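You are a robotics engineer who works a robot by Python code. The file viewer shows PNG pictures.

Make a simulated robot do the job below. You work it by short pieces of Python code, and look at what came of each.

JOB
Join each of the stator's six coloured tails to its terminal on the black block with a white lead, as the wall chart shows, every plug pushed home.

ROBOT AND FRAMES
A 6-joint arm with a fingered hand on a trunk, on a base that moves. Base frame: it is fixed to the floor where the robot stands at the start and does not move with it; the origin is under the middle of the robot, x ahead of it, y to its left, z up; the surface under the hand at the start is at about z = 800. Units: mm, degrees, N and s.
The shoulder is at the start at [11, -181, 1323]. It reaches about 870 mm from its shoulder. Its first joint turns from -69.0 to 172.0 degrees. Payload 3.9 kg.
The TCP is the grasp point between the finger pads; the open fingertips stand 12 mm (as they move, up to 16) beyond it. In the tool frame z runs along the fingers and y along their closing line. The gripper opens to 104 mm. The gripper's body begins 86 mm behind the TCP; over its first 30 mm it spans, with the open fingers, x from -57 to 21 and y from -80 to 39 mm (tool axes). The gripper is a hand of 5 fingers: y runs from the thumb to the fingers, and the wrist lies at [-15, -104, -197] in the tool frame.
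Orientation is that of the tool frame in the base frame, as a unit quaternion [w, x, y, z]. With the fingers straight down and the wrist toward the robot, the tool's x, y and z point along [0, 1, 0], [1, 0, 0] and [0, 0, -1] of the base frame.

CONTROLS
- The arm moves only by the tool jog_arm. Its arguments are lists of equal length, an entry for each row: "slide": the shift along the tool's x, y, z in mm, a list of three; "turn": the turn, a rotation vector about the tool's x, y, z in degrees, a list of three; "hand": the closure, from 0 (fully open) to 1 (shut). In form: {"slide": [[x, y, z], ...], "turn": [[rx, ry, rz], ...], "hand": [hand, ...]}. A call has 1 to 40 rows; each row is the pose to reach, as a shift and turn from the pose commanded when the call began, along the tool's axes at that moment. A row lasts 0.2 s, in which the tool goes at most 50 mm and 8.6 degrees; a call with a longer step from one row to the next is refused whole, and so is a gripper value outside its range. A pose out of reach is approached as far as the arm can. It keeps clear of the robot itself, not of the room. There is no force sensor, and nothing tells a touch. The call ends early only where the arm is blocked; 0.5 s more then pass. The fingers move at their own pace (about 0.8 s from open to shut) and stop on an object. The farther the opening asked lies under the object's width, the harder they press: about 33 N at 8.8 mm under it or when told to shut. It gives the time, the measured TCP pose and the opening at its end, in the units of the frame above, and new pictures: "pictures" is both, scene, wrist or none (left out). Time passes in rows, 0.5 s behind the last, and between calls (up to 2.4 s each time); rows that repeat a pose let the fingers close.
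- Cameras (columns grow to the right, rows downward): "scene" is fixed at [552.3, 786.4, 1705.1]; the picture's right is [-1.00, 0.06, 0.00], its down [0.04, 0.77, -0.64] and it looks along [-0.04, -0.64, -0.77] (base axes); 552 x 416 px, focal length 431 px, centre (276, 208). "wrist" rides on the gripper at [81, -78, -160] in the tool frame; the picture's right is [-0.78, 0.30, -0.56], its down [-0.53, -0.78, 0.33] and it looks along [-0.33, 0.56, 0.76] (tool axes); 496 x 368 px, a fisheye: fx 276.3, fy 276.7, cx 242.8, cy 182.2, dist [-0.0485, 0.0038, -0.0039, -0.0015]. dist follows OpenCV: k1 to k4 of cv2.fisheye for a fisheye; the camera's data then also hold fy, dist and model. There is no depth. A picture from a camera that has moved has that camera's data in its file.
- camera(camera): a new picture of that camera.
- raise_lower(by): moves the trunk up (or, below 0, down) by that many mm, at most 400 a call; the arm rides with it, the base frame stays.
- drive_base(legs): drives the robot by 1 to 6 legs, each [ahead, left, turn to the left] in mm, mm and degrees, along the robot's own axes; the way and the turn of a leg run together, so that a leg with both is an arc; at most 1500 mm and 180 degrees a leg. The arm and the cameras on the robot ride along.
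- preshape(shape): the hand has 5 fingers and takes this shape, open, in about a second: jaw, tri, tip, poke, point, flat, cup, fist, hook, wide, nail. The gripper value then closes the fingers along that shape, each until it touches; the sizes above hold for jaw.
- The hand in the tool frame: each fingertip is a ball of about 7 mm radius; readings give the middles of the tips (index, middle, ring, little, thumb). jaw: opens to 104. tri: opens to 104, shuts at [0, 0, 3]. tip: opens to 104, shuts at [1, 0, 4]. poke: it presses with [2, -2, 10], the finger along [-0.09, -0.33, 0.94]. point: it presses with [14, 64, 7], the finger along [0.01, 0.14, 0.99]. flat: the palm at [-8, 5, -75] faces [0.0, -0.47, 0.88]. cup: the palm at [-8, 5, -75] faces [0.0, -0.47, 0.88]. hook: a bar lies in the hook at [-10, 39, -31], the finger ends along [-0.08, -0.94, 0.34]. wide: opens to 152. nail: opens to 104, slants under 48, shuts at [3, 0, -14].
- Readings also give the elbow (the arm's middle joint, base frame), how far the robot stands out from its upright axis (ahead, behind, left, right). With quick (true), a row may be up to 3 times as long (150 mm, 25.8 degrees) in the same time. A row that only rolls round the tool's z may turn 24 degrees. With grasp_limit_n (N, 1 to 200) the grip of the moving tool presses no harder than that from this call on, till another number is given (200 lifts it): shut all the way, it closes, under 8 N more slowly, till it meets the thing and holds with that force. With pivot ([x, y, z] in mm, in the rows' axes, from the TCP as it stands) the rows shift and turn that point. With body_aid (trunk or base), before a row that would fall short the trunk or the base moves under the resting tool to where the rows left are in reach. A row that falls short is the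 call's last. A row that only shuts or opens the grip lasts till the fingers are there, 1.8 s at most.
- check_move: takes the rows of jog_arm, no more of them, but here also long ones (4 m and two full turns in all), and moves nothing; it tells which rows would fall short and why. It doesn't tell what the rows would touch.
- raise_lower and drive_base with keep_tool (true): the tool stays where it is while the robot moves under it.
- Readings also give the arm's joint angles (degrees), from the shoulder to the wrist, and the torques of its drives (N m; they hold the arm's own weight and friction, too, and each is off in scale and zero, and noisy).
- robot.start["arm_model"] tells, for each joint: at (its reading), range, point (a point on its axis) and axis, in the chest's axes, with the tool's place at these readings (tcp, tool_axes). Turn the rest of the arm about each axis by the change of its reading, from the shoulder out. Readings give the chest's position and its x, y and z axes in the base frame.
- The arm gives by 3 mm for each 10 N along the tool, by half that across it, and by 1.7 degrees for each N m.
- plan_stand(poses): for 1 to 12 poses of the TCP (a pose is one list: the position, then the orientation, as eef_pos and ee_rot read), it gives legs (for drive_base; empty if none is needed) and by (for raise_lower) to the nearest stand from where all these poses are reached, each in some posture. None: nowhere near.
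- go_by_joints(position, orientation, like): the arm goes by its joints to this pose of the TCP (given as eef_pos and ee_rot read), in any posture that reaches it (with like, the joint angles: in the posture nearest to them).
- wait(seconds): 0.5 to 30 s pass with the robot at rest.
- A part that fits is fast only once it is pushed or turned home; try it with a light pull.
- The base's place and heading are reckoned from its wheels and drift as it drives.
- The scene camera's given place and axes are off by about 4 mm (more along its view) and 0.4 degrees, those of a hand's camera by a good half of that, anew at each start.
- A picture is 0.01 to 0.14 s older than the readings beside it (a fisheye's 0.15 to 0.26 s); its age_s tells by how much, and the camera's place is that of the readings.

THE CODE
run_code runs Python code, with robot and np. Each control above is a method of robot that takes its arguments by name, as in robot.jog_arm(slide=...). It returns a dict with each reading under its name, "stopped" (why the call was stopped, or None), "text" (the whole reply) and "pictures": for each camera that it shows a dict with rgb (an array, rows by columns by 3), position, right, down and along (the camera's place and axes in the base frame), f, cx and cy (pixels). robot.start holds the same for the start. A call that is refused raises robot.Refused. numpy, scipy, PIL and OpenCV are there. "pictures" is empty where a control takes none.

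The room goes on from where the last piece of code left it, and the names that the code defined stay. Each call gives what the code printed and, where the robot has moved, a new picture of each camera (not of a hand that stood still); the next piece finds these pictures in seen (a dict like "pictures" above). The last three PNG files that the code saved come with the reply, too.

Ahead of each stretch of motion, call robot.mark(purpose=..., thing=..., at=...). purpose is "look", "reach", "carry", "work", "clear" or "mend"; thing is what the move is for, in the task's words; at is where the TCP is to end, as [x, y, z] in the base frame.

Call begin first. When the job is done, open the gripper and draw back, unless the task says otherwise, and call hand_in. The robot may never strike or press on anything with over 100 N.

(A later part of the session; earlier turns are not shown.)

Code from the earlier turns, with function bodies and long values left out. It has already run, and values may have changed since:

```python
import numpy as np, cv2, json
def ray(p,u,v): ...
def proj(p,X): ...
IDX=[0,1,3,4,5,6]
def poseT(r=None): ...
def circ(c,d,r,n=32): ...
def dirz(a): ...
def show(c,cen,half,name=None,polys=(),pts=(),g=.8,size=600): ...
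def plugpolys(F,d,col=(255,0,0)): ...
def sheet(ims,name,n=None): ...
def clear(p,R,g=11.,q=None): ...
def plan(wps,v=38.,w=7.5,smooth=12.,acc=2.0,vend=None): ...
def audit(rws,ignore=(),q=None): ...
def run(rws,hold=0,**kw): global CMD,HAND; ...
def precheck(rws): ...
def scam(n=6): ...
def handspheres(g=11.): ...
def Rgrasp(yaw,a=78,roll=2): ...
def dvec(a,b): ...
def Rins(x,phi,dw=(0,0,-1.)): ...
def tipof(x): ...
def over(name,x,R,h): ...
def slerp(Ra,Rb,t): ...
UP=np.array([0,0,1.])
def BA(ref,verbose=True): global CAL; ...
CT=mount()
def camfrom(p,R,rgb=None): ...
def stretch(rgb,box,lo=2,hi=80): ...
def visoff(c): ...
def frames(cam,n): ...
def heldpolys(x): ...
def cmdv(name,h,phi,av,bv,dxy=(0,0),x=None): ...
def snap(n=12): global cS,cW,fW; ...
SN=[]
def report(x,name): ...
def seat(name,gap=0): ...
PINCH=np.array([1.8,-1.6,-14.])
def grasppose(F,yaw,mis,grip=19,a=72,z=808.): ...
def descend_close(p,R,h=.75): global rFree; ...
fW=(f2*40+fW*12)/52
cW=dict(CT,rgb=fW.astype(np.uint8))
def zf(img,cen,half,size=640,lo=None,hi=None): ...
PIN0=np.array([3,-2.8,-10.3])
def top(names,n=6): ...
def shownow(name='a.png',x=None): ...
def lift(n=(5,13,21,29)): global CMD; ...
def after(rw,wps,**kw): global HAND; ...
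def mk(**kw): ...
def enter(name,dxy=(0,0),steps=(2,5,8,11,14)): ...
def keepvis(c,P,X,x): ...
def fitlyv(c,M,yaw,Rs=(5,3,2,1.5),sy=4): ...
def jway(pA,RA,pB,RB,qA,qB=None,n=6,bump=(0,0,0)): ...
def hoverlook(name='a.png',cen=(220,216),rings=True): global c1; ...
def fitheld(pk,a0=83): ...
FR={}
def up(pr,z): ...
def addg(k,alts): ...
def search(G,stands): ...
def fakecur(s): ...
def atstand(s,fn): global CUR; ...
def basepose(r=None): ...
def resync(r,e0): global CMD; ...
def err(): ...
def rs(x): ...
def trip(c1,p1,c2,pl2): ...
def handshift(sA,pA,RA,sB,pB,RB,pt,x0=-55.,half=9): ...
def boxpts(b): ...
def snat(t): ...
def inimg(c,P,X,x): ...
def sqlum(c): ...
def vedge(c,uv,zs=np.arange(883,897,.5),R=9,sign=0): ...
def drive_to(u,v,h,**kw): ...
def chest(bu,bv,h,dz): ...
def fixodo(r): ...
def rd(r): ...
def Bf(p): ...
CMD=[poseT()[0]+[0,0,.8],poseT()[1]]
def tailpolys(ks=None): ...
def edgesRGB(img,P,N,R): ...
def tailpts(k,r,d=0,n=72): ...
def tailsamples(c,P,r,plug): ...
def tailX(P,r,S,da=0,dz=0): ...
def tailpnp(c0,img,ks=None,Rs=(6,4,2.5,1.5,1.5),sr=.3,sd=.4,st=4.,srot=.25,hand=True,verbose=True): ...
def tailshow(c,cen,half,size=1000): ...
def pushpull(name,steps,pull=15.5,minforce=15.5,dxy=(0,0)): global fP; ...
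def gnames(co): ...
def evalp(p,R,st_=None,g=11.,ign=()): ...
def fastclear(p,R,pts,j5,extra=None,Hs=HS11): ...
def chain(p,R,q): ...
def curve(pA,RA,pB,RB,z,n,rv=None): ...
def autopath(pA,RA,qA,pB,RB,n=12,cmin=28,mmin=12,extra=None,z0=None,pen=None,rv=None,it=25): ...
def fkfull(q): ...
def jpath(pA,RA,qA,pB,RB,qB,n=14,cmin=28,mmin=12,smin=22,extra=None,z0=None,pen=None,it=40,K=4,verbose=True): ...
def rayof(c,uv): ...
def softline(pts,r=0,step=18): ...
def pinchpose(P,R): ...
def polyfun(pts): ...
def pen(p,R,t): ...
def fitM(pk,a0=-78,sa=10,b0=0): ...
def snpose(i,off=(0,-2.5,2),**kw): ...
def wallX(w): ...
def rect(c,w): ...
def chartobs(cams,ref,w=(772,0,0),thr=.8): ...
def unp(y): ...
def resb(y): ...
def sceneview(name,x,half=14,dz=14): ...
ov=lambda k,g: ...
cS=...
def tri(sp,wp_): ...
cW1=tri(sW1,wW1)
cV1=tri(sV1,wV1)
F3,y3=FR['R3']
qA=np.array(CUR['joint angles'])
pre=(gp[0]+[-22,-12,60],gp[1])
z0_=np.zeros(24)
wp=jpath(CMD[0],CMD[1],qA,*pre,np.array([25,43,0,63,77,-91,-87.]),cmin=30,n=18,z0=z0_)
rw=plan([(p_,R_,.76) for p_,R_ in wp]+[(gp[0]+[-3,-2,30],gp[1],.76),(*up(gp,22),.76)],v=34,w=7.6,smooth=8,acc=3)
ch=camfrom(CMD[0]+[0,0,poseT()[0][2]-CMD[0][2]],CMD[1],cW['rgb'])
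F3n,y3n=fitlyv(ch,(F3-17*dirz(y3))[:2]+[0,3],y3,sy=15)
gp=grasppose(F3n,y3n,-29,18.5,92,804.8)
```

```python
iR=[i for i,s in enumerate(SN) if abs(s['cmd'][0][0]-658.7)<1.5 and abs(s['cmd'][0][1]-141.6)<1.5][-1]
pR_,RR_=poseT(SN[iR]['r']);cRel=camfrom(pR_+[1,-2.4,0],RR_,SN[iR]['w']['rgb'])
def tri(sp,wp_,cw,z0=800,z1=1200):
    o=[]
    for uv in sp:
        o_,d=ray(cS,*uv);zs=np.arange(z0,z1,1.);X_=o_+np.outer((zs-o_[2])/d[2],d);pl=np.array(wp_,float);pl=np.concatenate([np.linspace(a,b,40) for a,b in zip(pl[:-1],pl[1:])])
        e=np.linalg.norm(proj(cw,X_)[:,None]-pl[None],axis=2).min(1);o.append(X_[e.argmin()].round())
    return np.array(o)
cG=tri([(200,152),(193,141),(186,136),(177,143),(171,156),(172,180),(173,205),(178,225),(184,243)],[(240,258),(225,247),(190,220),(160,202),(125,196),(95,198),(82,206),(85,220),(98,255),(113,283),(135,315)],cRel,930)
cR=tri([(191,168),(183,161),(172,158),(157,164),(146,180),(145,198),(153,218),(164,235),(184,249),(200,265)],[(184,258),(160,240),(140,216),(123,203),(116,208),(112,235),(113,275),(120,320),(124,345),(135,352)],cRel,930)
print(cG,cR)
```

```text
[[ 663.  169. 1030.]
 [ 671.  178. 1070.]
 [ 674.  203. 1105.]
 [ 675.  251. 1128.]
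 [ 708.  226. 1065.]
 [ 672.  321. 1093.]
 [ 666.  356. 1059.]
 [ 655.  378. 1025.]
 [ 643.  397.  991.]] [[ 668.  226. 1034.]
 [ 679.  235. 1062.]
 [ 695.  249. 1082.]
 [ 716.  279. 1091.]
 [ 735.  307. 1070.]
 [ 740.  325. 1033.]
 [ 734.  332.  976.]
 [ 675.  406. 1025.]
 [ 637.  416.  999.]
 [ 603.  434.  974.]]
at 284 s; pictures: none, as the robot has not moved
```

```python
cG=np.delete(cG,4,0);cR=np.delete(cR,6,0)
SOFT=softline(cG,2)+softline(cR,2)
p0,R0=CMD[0].copy(),CMD[1].copy();P0=p0+R0@PINCH
yh=y3n-29
Rt=Rgrasp(yh,77,2);Pd=P0+28*dirz(yh)+[0,0,.8]
drag=[]
for t_,s_ in ((.18,.05),(.45,.3),(.72,.62),(.92,.9),(1,1)):
    R_=slerp(R0,Rt,s_);drag.append((P0+(Pd-P0)*t_-R_@PINCH,R_,1.))
pD,RD,_=drag[-1]
lf=[(pD+[0,0,z],RD,1.) for z in (5,13,21,29)]
qL=audit(drag+lf)
HX=np.array([18.5,-3,-9,84.,0]);PHI=102
Rend=Rins(np.r_[0,0,0,81,0],PHI);hov=(over('purple',HX,Rend,24)+[-.5,1.2,-3],Rend)
pL=lf[-1][0];PS=pL+RD@PIN0;PE=hov[0]+Rend@PIN0
way=[(452,160,900),(468,150,1000),(500,165,1085),(555,205,1122),(610,240,1120),(628,258,1085)]
des=polyfun([PS]+way+[PE]);ex=np.array([np.r_[tipof(HX),3]])
wp=jpath(pL,RD,qL,*hov,np.array([14,46,0,90,75,-23,-115.]),n=20,K=6,pen=pen,cmin=22,mmin=10,smin=30,extra=ex,it=30)
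W2top=CAL['pts']['W2']+[0,0,38]
for i,((p_,R_),q) in enumerate(zip(wp,jpath.Q)):
    rear=p_+R_@(HX[:3]-36*dvec(*HX[3:]));print(i,(p_+R_@PIN0).round(),round(np.linalg.norm(rear-W2top)),'pin',(R_@dvec(*HX[3:])).round(2),'y',R_[:,1].round(2),q[IDX].round())
```

```text
9 rows; joint margins [93.97 29.49 25.56 87.43  9.52 87.12] end q [  35.15   41.3    57.85   74.75 -105.48  -77.37] | near: {'table': (-3.1, 'row0', 's0'), 't_pink': (10.8, 'row4', 's91'), 'stator': (14.2, 'row8', 's75')}
cost 892 clear [ 20  37  42  49  59  65  79  84  92 102 108 109 111  98  78  58  43  41  27  18] sv [51 55 56 55 53 50 48 46 45 45 44 44 46 49 55 64 66 58 49 39] margin [ 9 10 11 12 13 13 11 10 10 10 10 10 10 11 14 17 20 22 24 25]
0 [447. 163. 856.] 331 pin [-0.92 -0.39  0.02] y [-0.39  0.92  0.03] [  33.   44.   66.   78. -106.  -80.]
1 [449. 161. 881.] 325 pin [-0.88 -0.46 -0.07] y [-0.46  0.89  0.01] [  30.   47.   73.   81. -105.  -81.]
2 [452. 160. 905.] 321 pin [-0.86 -0.5  -0.13] y [-0.5   0.87 -0.02] [  29.   50.   78.   84. -104.  -81.]
3 [455. 157. 930.] 320 pin [-0.84 -0.51 -0.18] y [-0.51  0.86 -0.05] [  28.   54.   83.   86. -103.  -79.]
4 [460. 154. 955.] 321 pin [-0.83 -0.5  -0.22] y [-0.5   0.86 -0.08] [  28.   57.   86.   87. -102.  -78.]
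5 [466. 152. 980.] 323 pin [-0.82 -0.51 -0.27] y [-0.5   0.86 -0.12] [  29.   59.   89.   88. -101.  -77.]
6 [ 471.  152. 1004.] 325 pin [-0.79 -0.52 -0.31] y [-0.5   0.85 -0.15] [  30.   61.   91.   88. -101.  -76.]
7 [ 478.  154. 1028.] 327 pin [-0.76 -0.54 -0.37] y [-0.5   0.84 -0.18] [  32.   62.   93.   87. -101.  -77.]
8 [ 486.  158. 1051.] 328 pin [-0.73 -0.54 -0.42] y [-0.5   0.84 -0.21] [  34.   62.   94.   86. -101.  -77.]
9 [ 497.  164. 1072.] 328 pin [-0.7  -0.52 -0.49] y [-0.48  0.85 -0.22] [ 36.  62.  95.  85. -99. -78.]
10 [ 510.  173. 1090.] 326 pin [-0.67 -0.48 -0.57] y [-0.45  0.87 -0.22] [ 38.  62.  96.  83. -95. -78.]
11 [ 526.  184. 1104.] 322 pin [-0.62 -0.44 -0.66] y [-0.41  0.89 -0.2 ] [ 38.  62.  97.  82. -90. -80.]
12 [ 545.  197. 1115.] 315 pin [-0.55 -0.38 -0.74] y [-0.38  0.91 -0.18] [ 37.  62.  97.  80. -82. -82.]
13 [ 565.  211. 1121.] 306 pin [-0.47 -0.32 -0.83] y [-0.36  0.92 -0.15] [ 36.  61.  96.  77. -74. -84.]
14 [ 586.  225. 1122.] 295 pin [-0.38 -0.25 -0.89] y [-0.33  0.94 -0.12] [ 35.  58.  95.  75. -66. -88.]
15 [ 605.  238. 1116.] 281 pin [-0.31 -0.18 -0.93] y [-0.3   0.95 -0.08] [ 34.  55.  94.  72. -59. -91.]
16 [ 619.  249. 1103.] 264 pin [-0.24 -0.12 -0.96] y [-0.27  0.96 -0.05] [ 32.  52.  92.  69. -51. -94.]
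17 [ 626.  256. 1083.] 245 pin [-0.18 -0.07 -0.98] y [-0.24  0.97 -0.02] [ 29.  50.  92.  67. -43. -96.]
18 [ 624.  260. 1058.] 228 pin [-0.12 -0.04 -0.99] y [-0.22  0.97 -0.01] [ 24.  48.  92.  67. -35. -99.]
19 [ 617.  258. 1033.] 216 pin [-0.05 -0.01 -1.  ] y [-0.21  0.98  0.  ] [  19.   47.   93.   67.  -27. -102.]
at 284 s; pictures: none, as the robot has not moved
```

```python
wpP=wp
rw=after(drag+lf,[(p_,R_,1.) for p_,R_ in wp[:10]],v=28,w=6,smooth=8,acc=2)
audit(rw)
if precheck(rw):
    robot.mark(purpose='carry',thing="W2 lead's plug to the purple tail",at=Bf(hov[0]))
    run(rw[:9],grasp_limit_n=5)
    g_=CUR['fingertips']
    r=run(rw[9:],grasp_limit_n=18)
    snap(12)
    sheet([show(cW,(248,184),184,size=900,g=.7),show(cS,(250,195),110,size=900,g=.7)],'a.png')
    sheet([show(cW,(235,224),40,size=900,g=.7)],'b.png')
```

```text
21 rows; joint margins [93.97  9.94 25.56 76.09  9.44 87.12] end q [ 36.4   62.06  95.38  84.68 -99.   -77.66] | near: {'table': (-3.1, 'row0', 's0'), 't_pink': (10.8, 'row4', 's91'), 'stator': (14.2, 'row8', 's75')}
check: every row is in reach
t 286.2 T [440.53 168.7  820.6 ] gap 8.2 q [  34.3   41.7   59.8   75.6 -105.5  -76. ] stop None
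   meas-cmd [-0.03 -0.46 -0.02] rot [-0.09 -0.03  0.05] tips [4.0, 9.2, -13.3] [2.0, -12.6, -16.6] tau [13.24 12.13  6.7   0.16 -0.25 -0.02]
t 289.0 T [ 500.13  168.79 1064.3 ] gap 5.5 q [ 36.7  62.3  96.6  85.  -99.4 -76.5] stop None
   meas-cmd [-2.14  0.26  1.01] rot [-0.05 -0.03  0.03] tips [3.6, 7.8, -14.2] [5.1, -12.2, -16.8] tau [11.6  12.8   4.1  -0.23  0.4  -0.05]
at 289 s; pictures: scene, wrist, a.png, b.png
```

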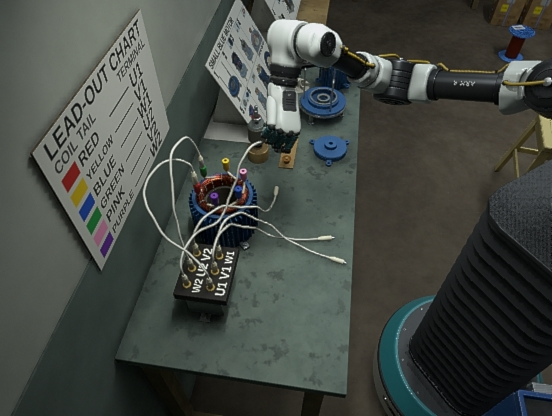

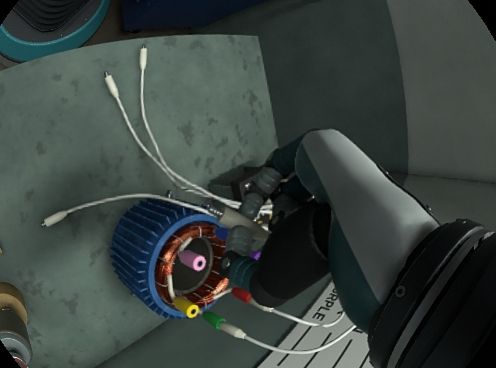

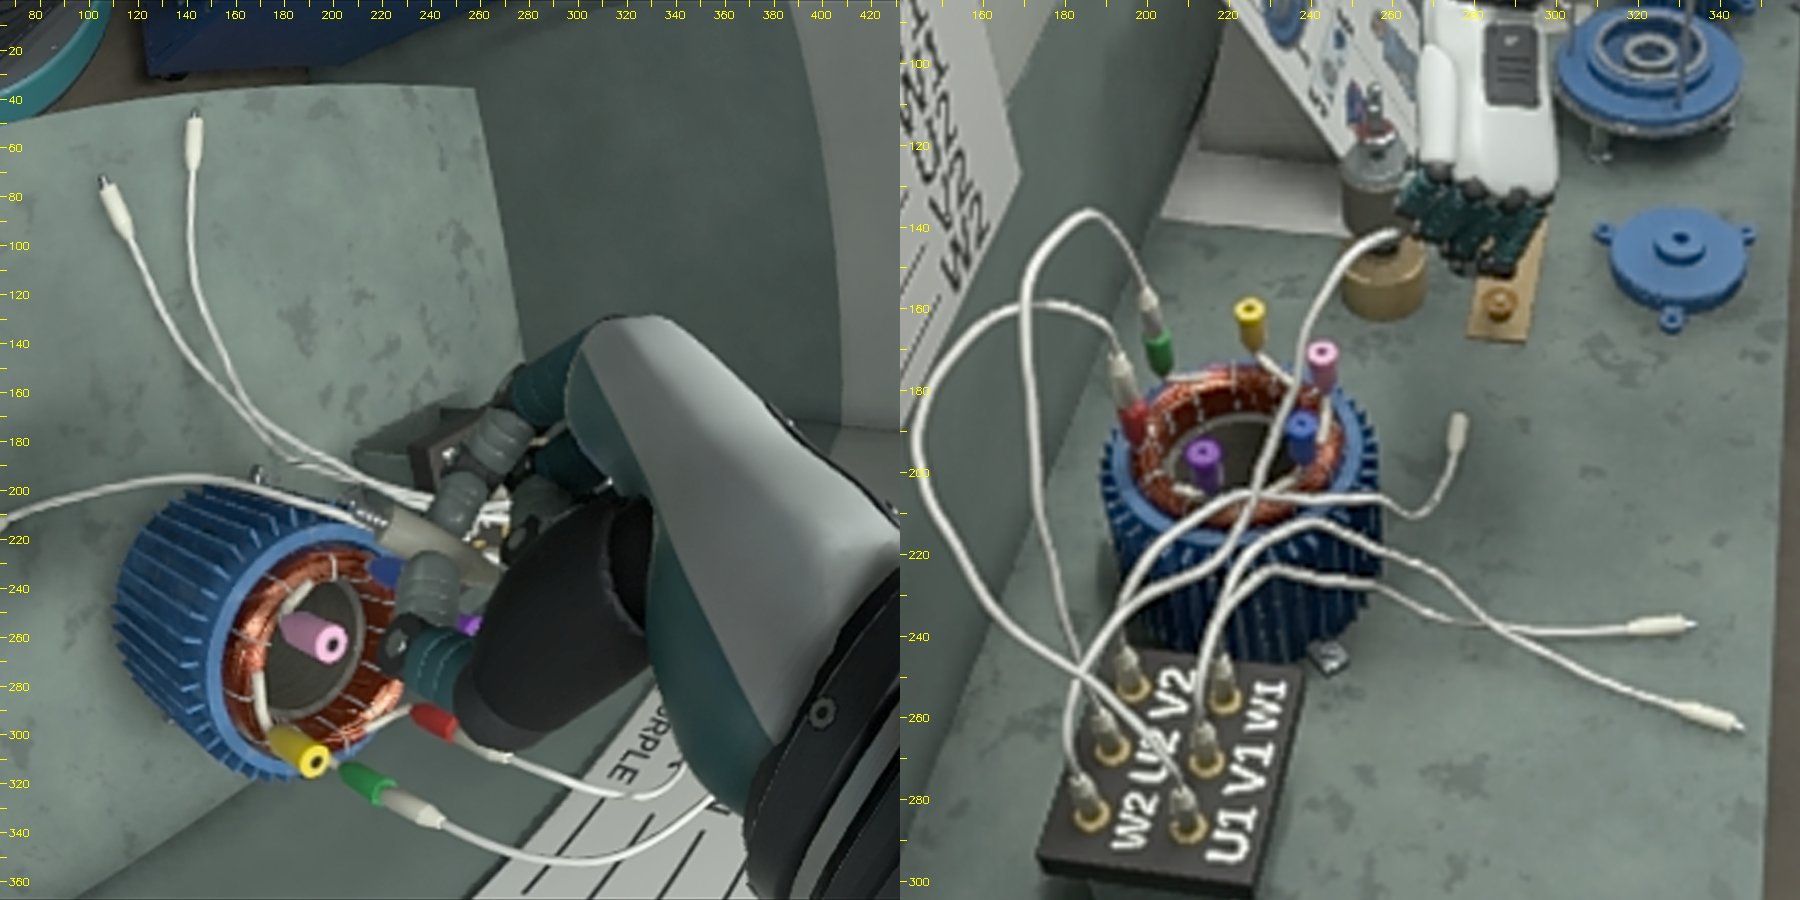

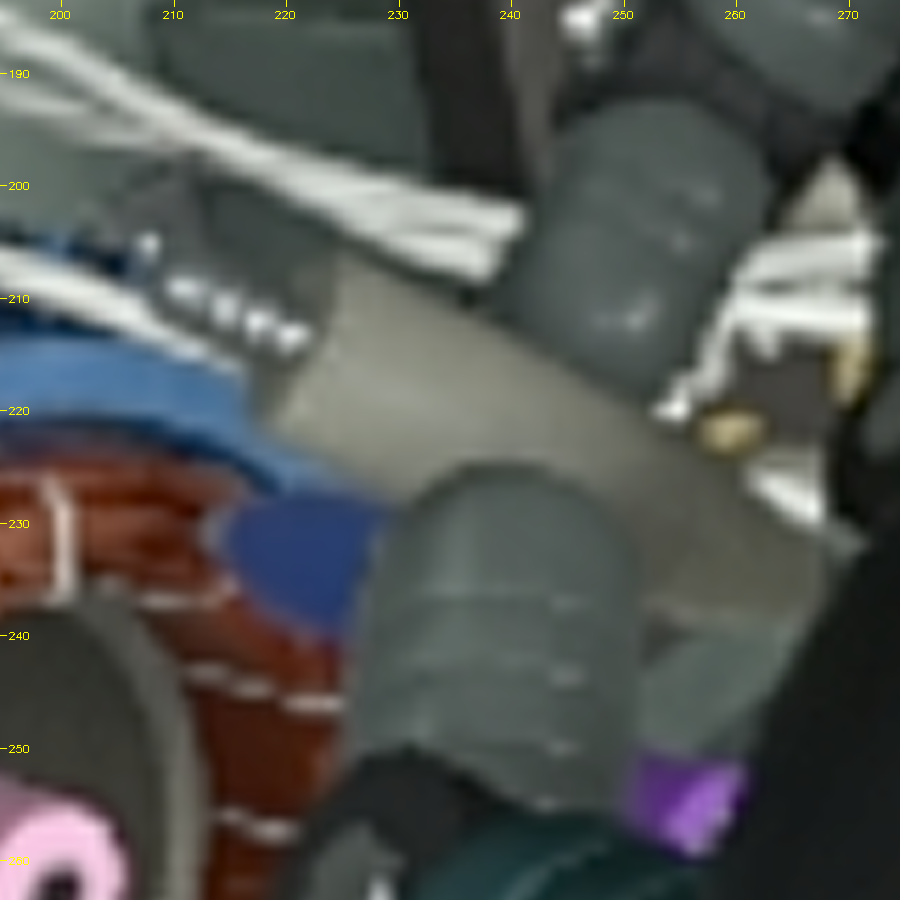

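```python
cS=scam(16)
sheet([show(cS,(225,210),45,size=1200,g=.8)],'a.png')
```

```text
at 289 s; pictures: a.png
```

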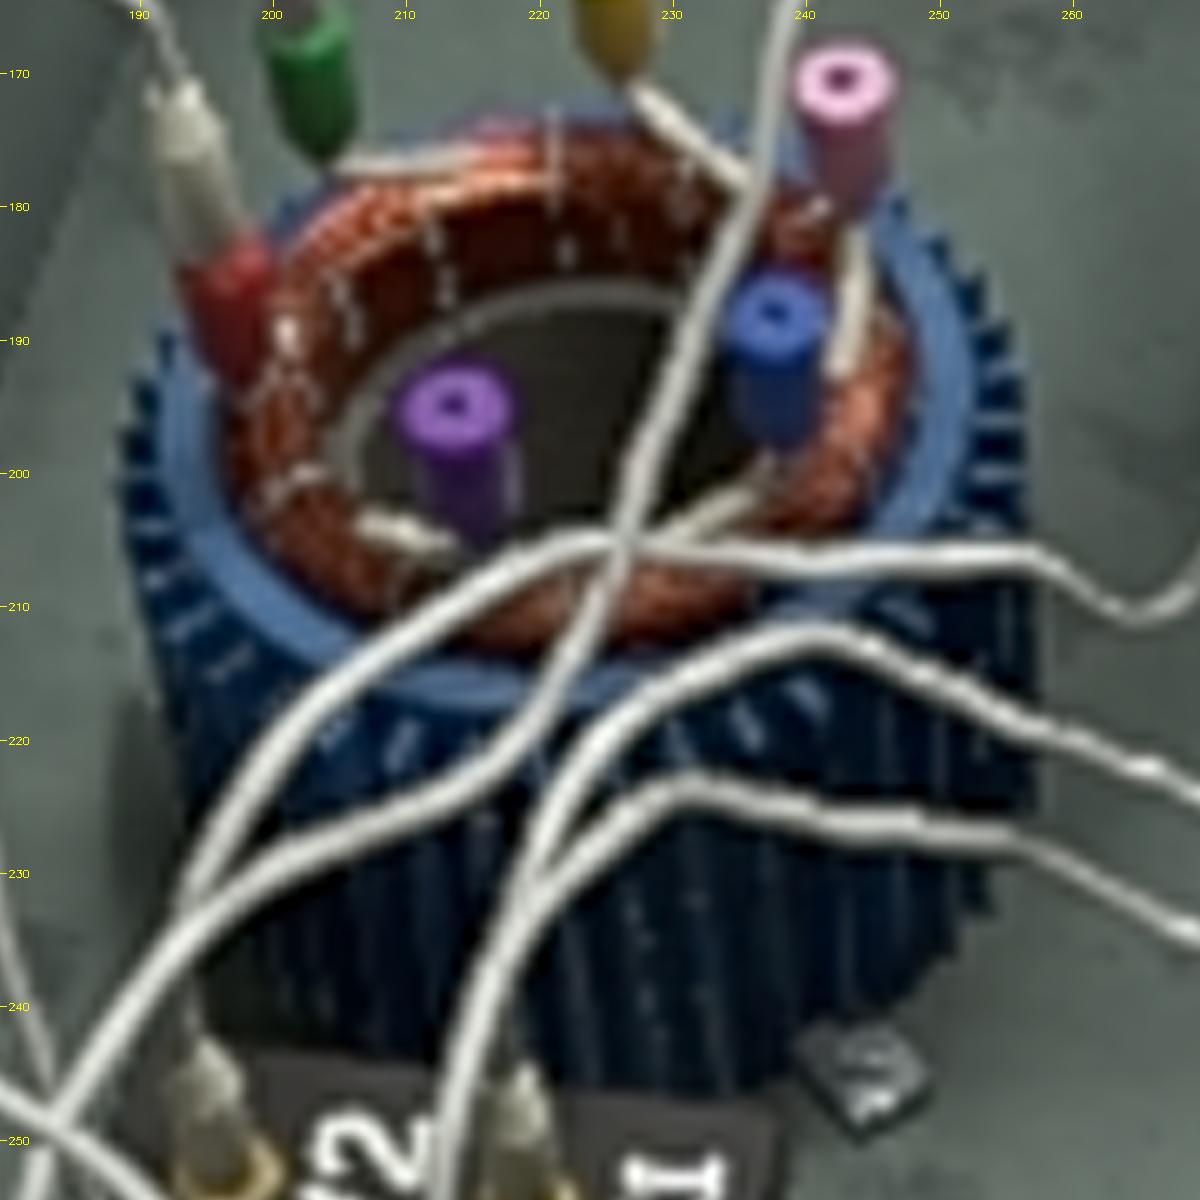

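```python
PS=CMD[0]+CMD[1]@PIN0
way=[(510,168,1120),(550,190,1162),(605,222,1172),(635,252,1135),(632,260,1085)]
des=polyfun([PS]+way+[PE])
wp=jpath(CMD[0],CMD[1],np.array(CUR['joint angles']),*hov,np.array([14,46,0,90,75,-23,-115.]),n=14,K=5,pen=pen,cmin=22,mmin=9,smin=28,extra=ex,it=30)
for i,((p_,R_),q) in enumerate(zip(wp,jpath.Q)):
    rear=p_+R_@(HX[:3]-36*dvec(*HX[3:]));print(i,(p_+R_@PIN0).round(),round(np.linalg.norm(rear-W2top)),'pin',(R_@dvec(*HX[3:])).round(2),'y',R_[:,1].round(2),q[IDX].round())
rw=plan([(p_,R_,1.) for p_,R_ in wp],v=22,w=5.5,smooth=8,acc=3)
audit(rw);precheck(rw)
```

```text
cost 536 clear [118 129 139 135 122 107  87  67  47  32  31  36  27  18] sv [43 43 43 44 46 50 55 62 70 67 60 53 46 39] margin [ 9  9  9 10 11 12 15 17 20 22 23 23 24 25]
0 [ 503.  166. 1096.] 337 pin [-0.67 -0.51 -0.54] y [-0.46  0.86 -0.23] [ 39.  63.  96.  84. -98. -78.]
1 [ 511.  169. 1117.] 344 pin [-0.64 -0.49 -0.59] y [-0.44  0.87 -0.23] [ 40.  63.  97.  84. -97. -78.]
2 [ 524.  176. 1136.] 347 pin [-0.6  -0.45 -0.66] y [-0.42  0.88 -0.22] [ 42.  63.  97.  82. -94. -79.]
3 [ 540.  185. 1151.] 348 pin [-0.55 -0.4  -0.73] y [-0.39  0.9  -0.2 ] [ 43.  62.  96.  81. -89. -81.]
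4 [ 558.  195. 1162.] 346 pin [-0.49 -0.34 -0.8 ] y [-0.36  0.92 -0.17] [ 43.  61.  95.  79. -83. -83.]
5 [ 578.  206. 1169.] 341 pin [-0.43 -0.27 -0.86] y [-0.33  0.93 -0.13] [ 43.  60.  94.  77. -77. -85.]
6 [ 597.  218. 1169.] 332 pin [-0.37 -0.21 -0.9 ] y [-0.31  0.95 -0.09] [ 43.  57.  92.  74. -71. -88.]
7 [ 614.  231. 1161.] 318 pin [-0.31 -0.15 -0.94] y [-0.29  0.96 -0.06] [ 42.  55.  91.  72. -64. -90.]
8 [ 627.  243. 1146.] 299 pin [-0.26 -0.11 -0.96] y [-0.27  0.96 -0.03] [ 40.  52.  90.  70. -58. -93.]
9 [ 633.  253. 1126.] 278 pin [-0.21 -0.08 -0.97] y [-0.25  0.97 -0.02] [ 37.  50.  89.  69. -52. -95.]
10 [ 633.  257. 1103.] 258 pin [-0.17 -0.05 -0.98] y [-0.24  0.97 -0.01] [ 32.  49.  90.  68. -45. -97.]
11 [ 630.  259. 1079.] 241 pin [-0.13 -0.04 -0.99] y [-0.23  0.97 -0.01] [ 28.  49.  91.  68. -39. -99.]
12 [ 624.  259. 1056.] 227 pin [-0.09 -0.02 -1.  ] y [-0.22  0.98 -0.  ] [  23.   48.   92.   67.  -33. -100.]
13 [ 617.  258. 1033.] 216 pin [-0.05 -0.01 -1.  ] y [-0.21  0.98  0.  ] [  19.   47.   93.   67.  -27. -102.]
18 rows; joint margins [84.99  8.77 47.3  79.32 16.2  69.76] end q [  18.99   47.44   93.11   66.65  -27.04 -102.24] | near: {}
check: every row is in reach
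at 289 s; pictures: scene, wrist
```

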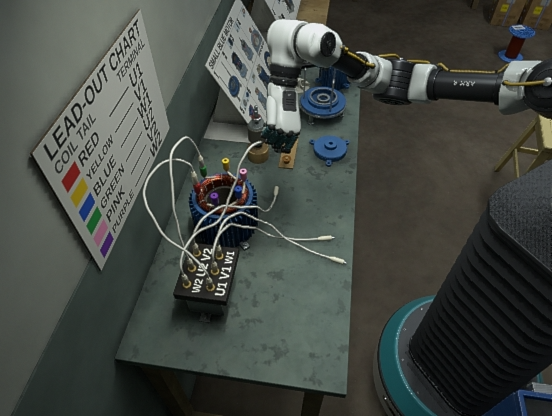

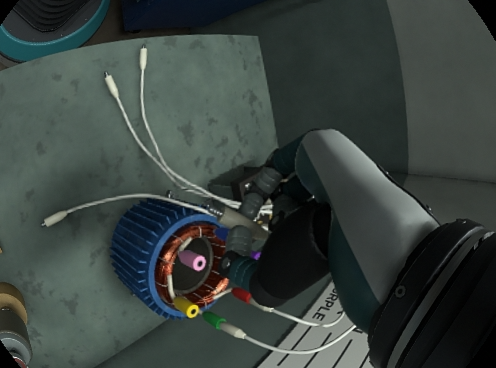

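```python
robot.mark(purpose='carry',thing="W2 lead's plug to the purple tail",at=Bf(hov[0]))
r=run(rw,grasp_limit_n=18)
frames('wrist',4);snap(24);pm,Rm=poseT()
c1=tailpnp(camfrom(pm+[0,-3,2.5],Rm,cW['rgb']),fW,Rs=(4,2.5,1.5,1.5));OFF=visoff(c1);print(OFF[0])
sheet([tailshow(c1,(248,184),184,size=900),show(cS,(215,190),90,size=900,g=.7)],'a.png')
sheet([show(dict(CT,rgb=stretch(fW,(205,200,268,245),1,97)),(236,224),36,size=1100,g=.8)],'b.png')
```

```text
t 293.0 T [ 627.94  263.17 1035.  ] gap 4.7 q [  19.1   47.3   93.8   65.2  -27.6 -101.1] stop None
   meas-cmd [ 1.46 -0.01  0.75] rot [-0.07 -0.09  0.09] tips [3.6, 7.8, -14.2] [4.1, -12.0, -15.8] tau [11.97 13.19  6.14 -0.52  0.93  0.03]
tails [-2.12  1.53  0.95 -0.03 -0.13  0.06] r 7.84 {'purple': (array([ 0.03, -0.04,  0.  ]), 21), 'red': (array([-0.03,  0.07,  0.  ]), 20), 'green': (array([-0.03, -0.01,  0.03]), 34), 'yellow': (array([ 0.  , -0.15, -0.19]), 32), 'pink': (array([-0.09,  0.14,  0.22]), 16), 'blue': (array([ 0.14, -0.04, -0.07]), 32)} rms 0.17 sd [0.63 0.33 0.19]
[-0.69 -1.43  4.28]
at 293 s; pictures: scene, wrist, a.png, b.png
```

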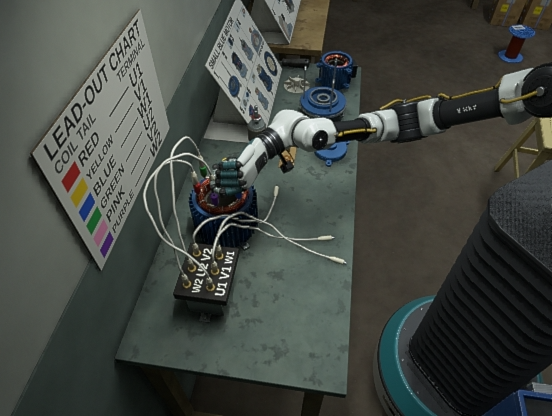

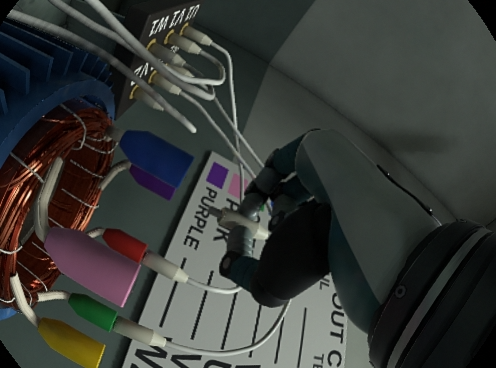

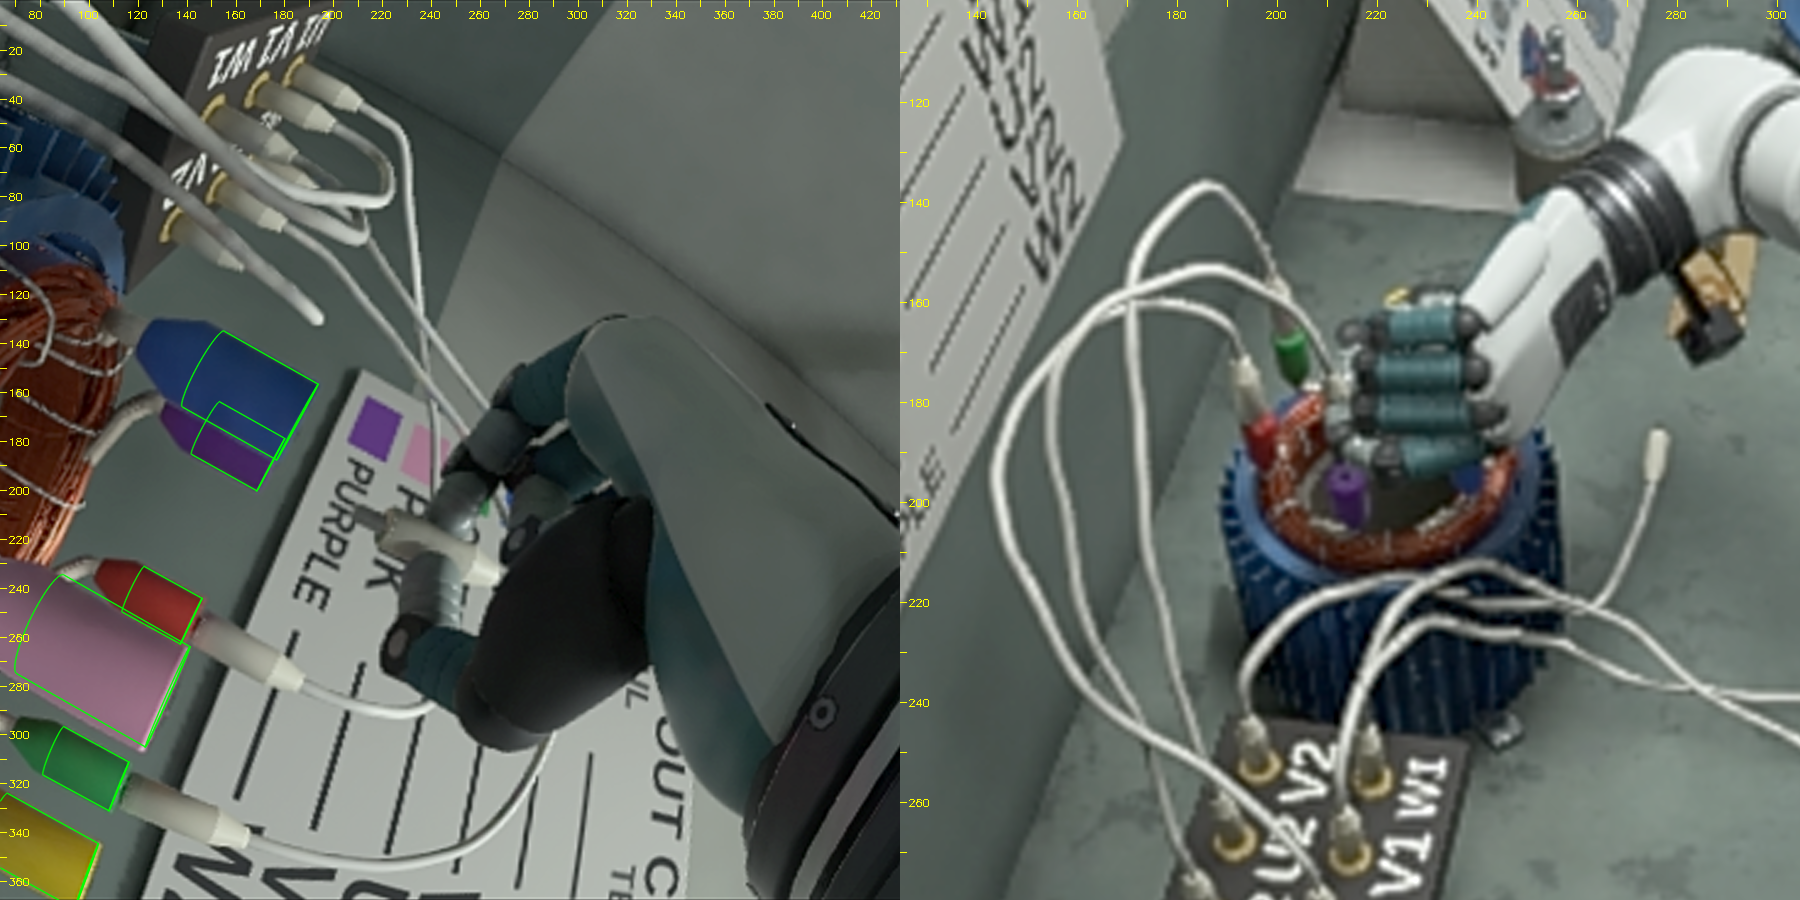

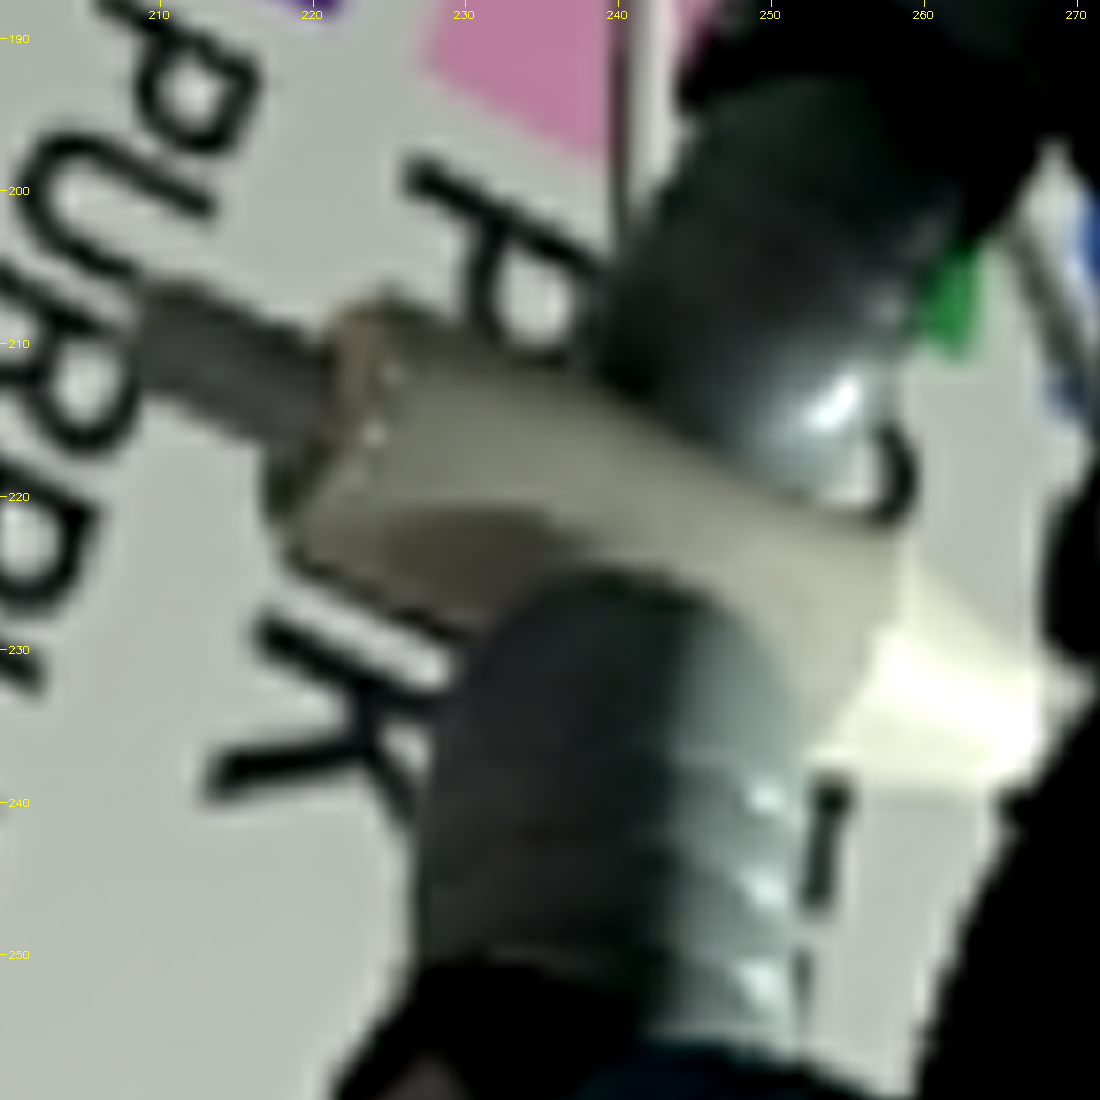

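```python
pk=mk(tip=[(208.9,209.3)],pinside=[(213,206.8),(219,209.4),(210,212.9),(216,215.8)],side=[(232,209.7),(255.5,222.1),(222,225.2),(228,228.2)],rim=[(216.8,220),(221.5,208.6),(225.5,212.3),(224.3,216.2),(221.5,220.8)],rim2=[(258.6,224),(257,230),(253,236)],rear=[(267,235)])
xp=fitheld(pk,86);report(xp,'purple')
cS=scam(40)
def sceneview(name,x,half=14,dz=14):
    pv,Rv=CMD[0]+OFF[0],OFF[1]@CMD[1];cen=proj(cS,CAL['pts'][name]+[0,0,dz])
    polys=plugpolys(pv+Rv@x[:3],Rv@dvec(*x[3:]))+[(circ(CAL['pts'][name],UP,7.9),(0,255,0))]
    return [show(cS,cen,half,size=640,g=.7),show(cS,cen,half,polys=polys,size=640,g=.7)]
sheet([show(dict(CT,rgb=stretch(fW,(205,200,268,245),1,97)),(236,224),36,polys=heldpolys(xp),size=640,g=.8)]+sceneview('purple',xp,16,35),'b.png')
```

```text
held [18.74 -3.23 -8.86 88.88 -5.46] +- [0.56 0.66 1.26 1.29 0.79] tip [28.69 -4.18 -8.67] grip from face 15.2 res [-1.   -1.51 -0.81 -0.14 -1.25 -1.27  0.96 -0.82  0.53  1.   -0.55  0.15 -0.5   0.02  0.25  0.6  -1.57 -1.67 -2.58  0.02 -1.02 -0.76 -0.   -0.03 -0.09  0.72
 -0.06]
tip - socket [-1.55 -1.61 25.11] lean [-6.28 -7.08]
at 293 s; pictures: b.png
```

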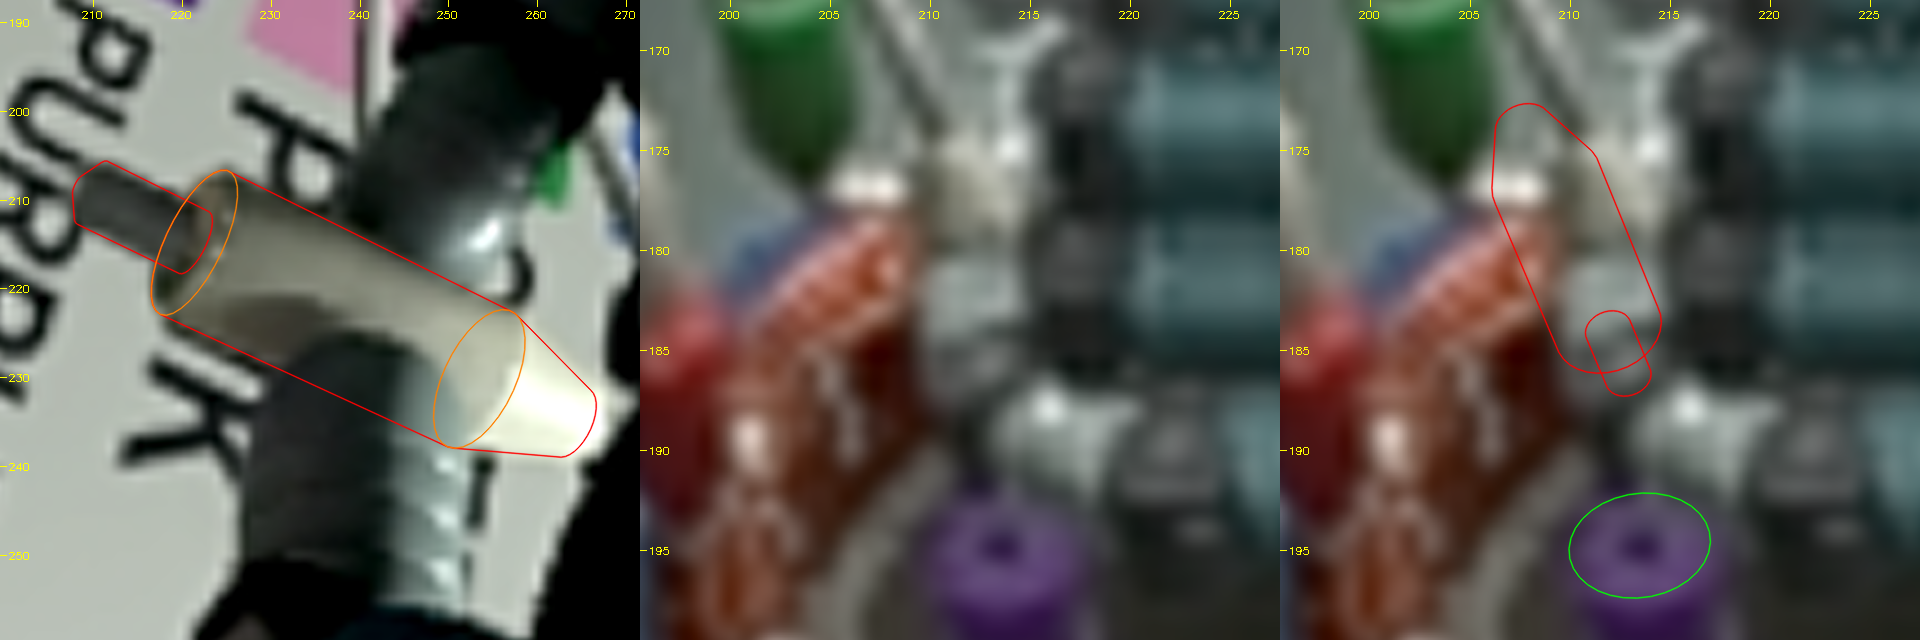

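```python
pv,Rv=CMD[0]+OFF[0],OFF[1]@CMD[1]
ft=np.array(CUR['fingertips']);print(ft)
def ball(c,P,r):
    d=P-c['position'];d/=np.linalg.norm(d);return circ(P,d,r)
def tipsoverlay(c,p,R,col): return [(ball(c,p+R@t_,7),col) for t_ in ft]
cen=proj(cS,pv+Rv@PIN0)
sheet([show(cS,cen+[6,0],20,size=900,g=.7),show(cS,cen+[6,0],20,polys=tipsoverlay(cS,pv,Rv,(0,255,0))+tipsoverlay(cS,pm,Rm,(255,255,0))+plugpolys(pv+Rv@xp[:3],Rv@dvec(*xp[3:]))[:1],size=900,g=.7)],'a.png')
sheet([show(cW,(250,220),40,polys=[(ball(CT,t_,7),(0,255,0)) for t_ in ft],size=900,g=.6)],'b.png')
print(CT['position'],OFF[0],pm-CMD[0])
```

```text
[[  3.6   7.8 -14.2]
 [ -8.3  -3.5 -57.7]
 [-25.4  -4.9 -64.9]
 [-37.   -4.7 -70. ]
 [  4.1 -12.  -15.8]]
[  80.03  -82.17 -161.06] [-0.69 -1.43  4.28] [ 1.46 -0.01  0.75]
at 293 s; pictures: a.png, b.png
```

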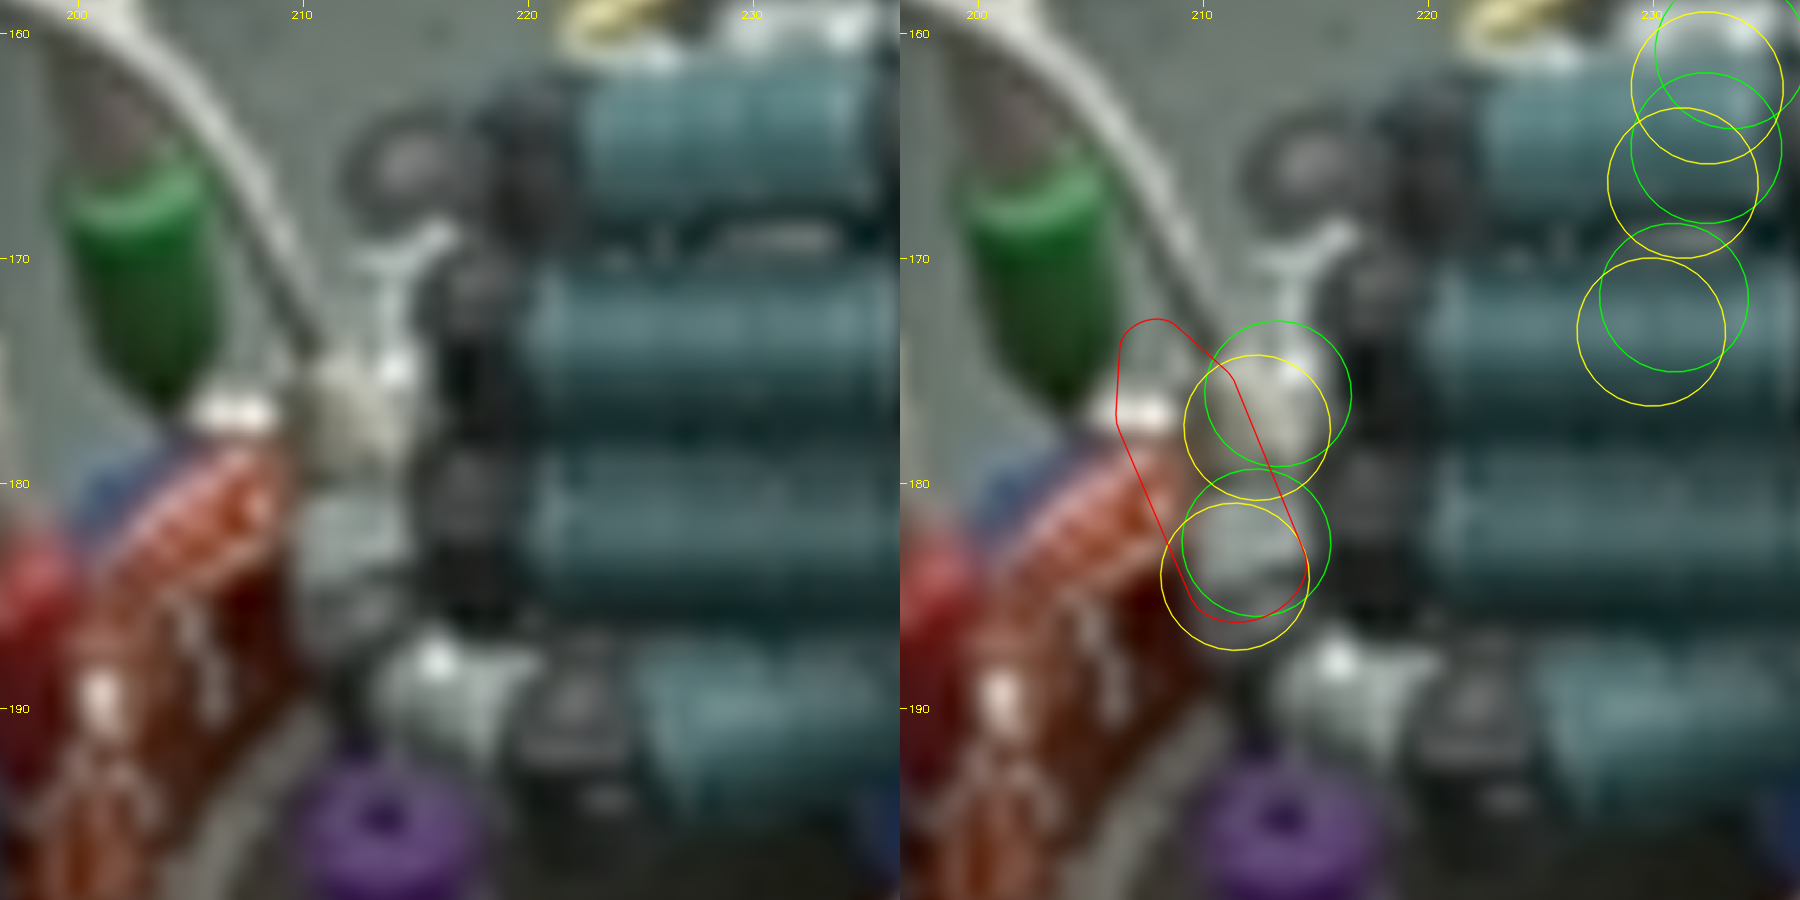

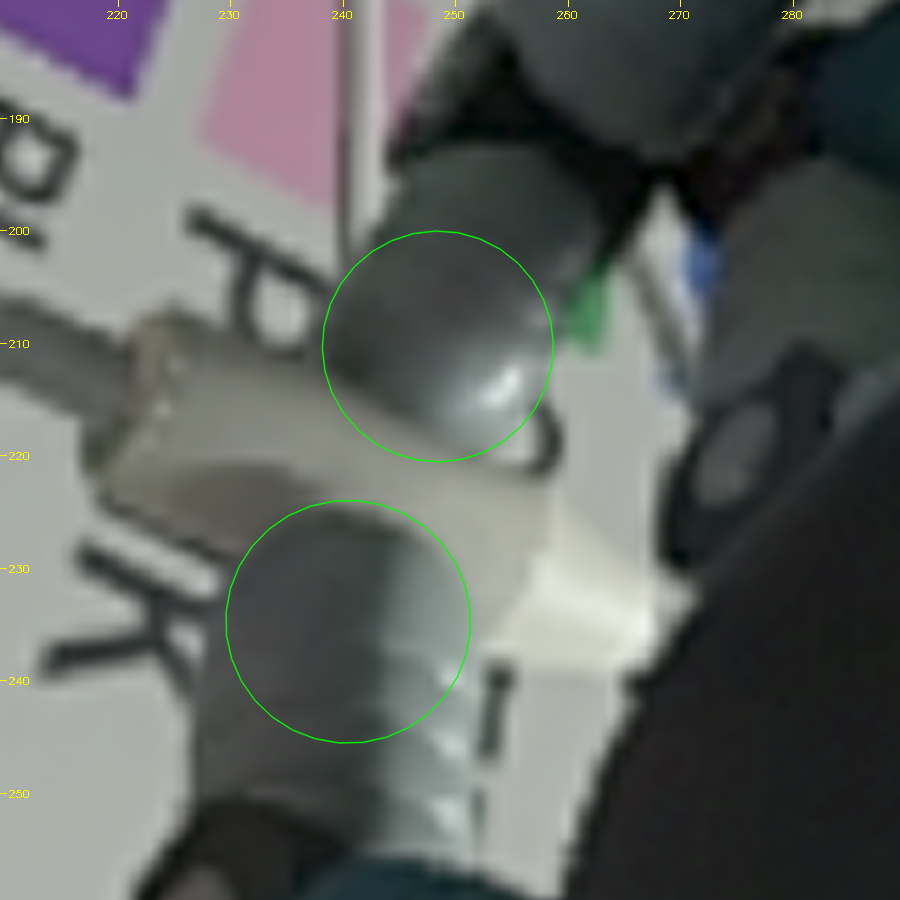

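```python
dT=(tipof(xp)-CT['position']);dT/=np.linalg.norm(dT)
tipE=tipof(xp)-3.7*dT;aE,bE=85.,-4.5
HX=np.r_[tipE-10*dvec(aE,bE),aE,bE];print(HX);report(HX,'purple')
def sightclear(p,R,P,cam=None,g=11.):
    o=(cam or cS)['position'];d=(o-P)/np.linalg.norm(o-P);Hh=handspheres(g);X_=p+Hh[:,:3]@R.T-P;t=X_@d
    return (np.linalg.norm(X_-np.outer(t,d),axis=1)-Hh[:,3])[t>0].min()
for ph in (75,85,102,115,122,128,135):
    p,R=cmdv('purple',5,ph,83,-4);pv=p+OFF[0]
    print(ph,'sight',round(sightclear(pv,R,pv+R@tipof(HX)),1),round(sightclear(pv,R,pv+R@HX[:3]),1),*evalp(pv-[0,0,16],R,ign=('t_purple',)))
```

```text
[ 19.83  -5.01 -12.69  85.    -4.5 ]
tip - socket [-4.42 -3.88 24.55] lean [-2.73 -5.33]
75 sight -4.0 -6.5 [36, 39] [18, 26, 84, -16, -21, -42] {'t_blue': (4, 21)}
85 sight -3.8 -5.7 [40, 37] [15, 32, 89, 14, -18, -65] {'t_blue': (4, 21)}
102 sight -3.0 -3.0 [26, 23] [14, 46, 90, 80, -20, -114] {'t_blue': (9, 22), 't_pink': (14, 23)}
115 sight -4.6 -6.3 [21, 17] [21, 51, 77, 116, -37, -147] {'t_pink': (5, 23), 't_blue': (19, 22)}
122 sight -2.6 -5.8 [17, 18] [26, 51, 68, 121, -50, -155] {'t_pink': (5, 23), 't_blue': (19, 58)}
128 sight -0.3 -4.2 [13, 20] [33, 49, 58, 121, -62, -159] {'t_pink': (7, 23), 't_blue': (17, 11), 'p_red': (19, 15)}
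135 sight 1.8 -2.3 [7, 16] [44, 47, 43, 117, -77, -165] {'t_pink': (7, 60), 't_blue': (13, 10), 'p_red': (16, 15), 't_yellow': (16, 77), 't_red': (18, 15)}
at 293 s; pictures: none, as the robot has not moved
```

```python
fW=frames('wrist',60).mean(0);cW=dict(CT,rgb=fW.astype(np.uint8));fS=frames('scene',80).mean(0);cS=dict(cS,rgb=fS.astype(np.uint8))
a_=dict(CT,rgb=stretch(fW,(212,204,232,226),1,80));b_=dict(CT,rgb=np.clip((fW-60)*1.9,0,255).astype(np.uint8))
wm=fS[...,0]-fS[...,2]
sheet([show(a_,(220,214),14,size=640,g=.9),show(b_,(260,230),14,size=640,g=1),show(dict(cS,rgb=stretch(fS,(206,168,218,184),1,97)),(211,176),10,size=640,g=1)],'a.png')
c1b=dict(c1,rgb=fW.astype(np.uint8))
sheet([show(c1b,proj(c1,CAL['pts']['red']+[0,0,18]),28,polys=seat('red',1.5),size=640,g=.8),show(c1b,proj(c1,CAL['pts']['green']+[0,0,18]),32,polys=seat('green',1.5),size=640,g=.8),show(dict(cS,rgb=zf(wm,(211,176),5)),(211,176),10,size=640,g=1)],'b.png')
```

```text
at 293 s; pictures: a.png, b.png
```

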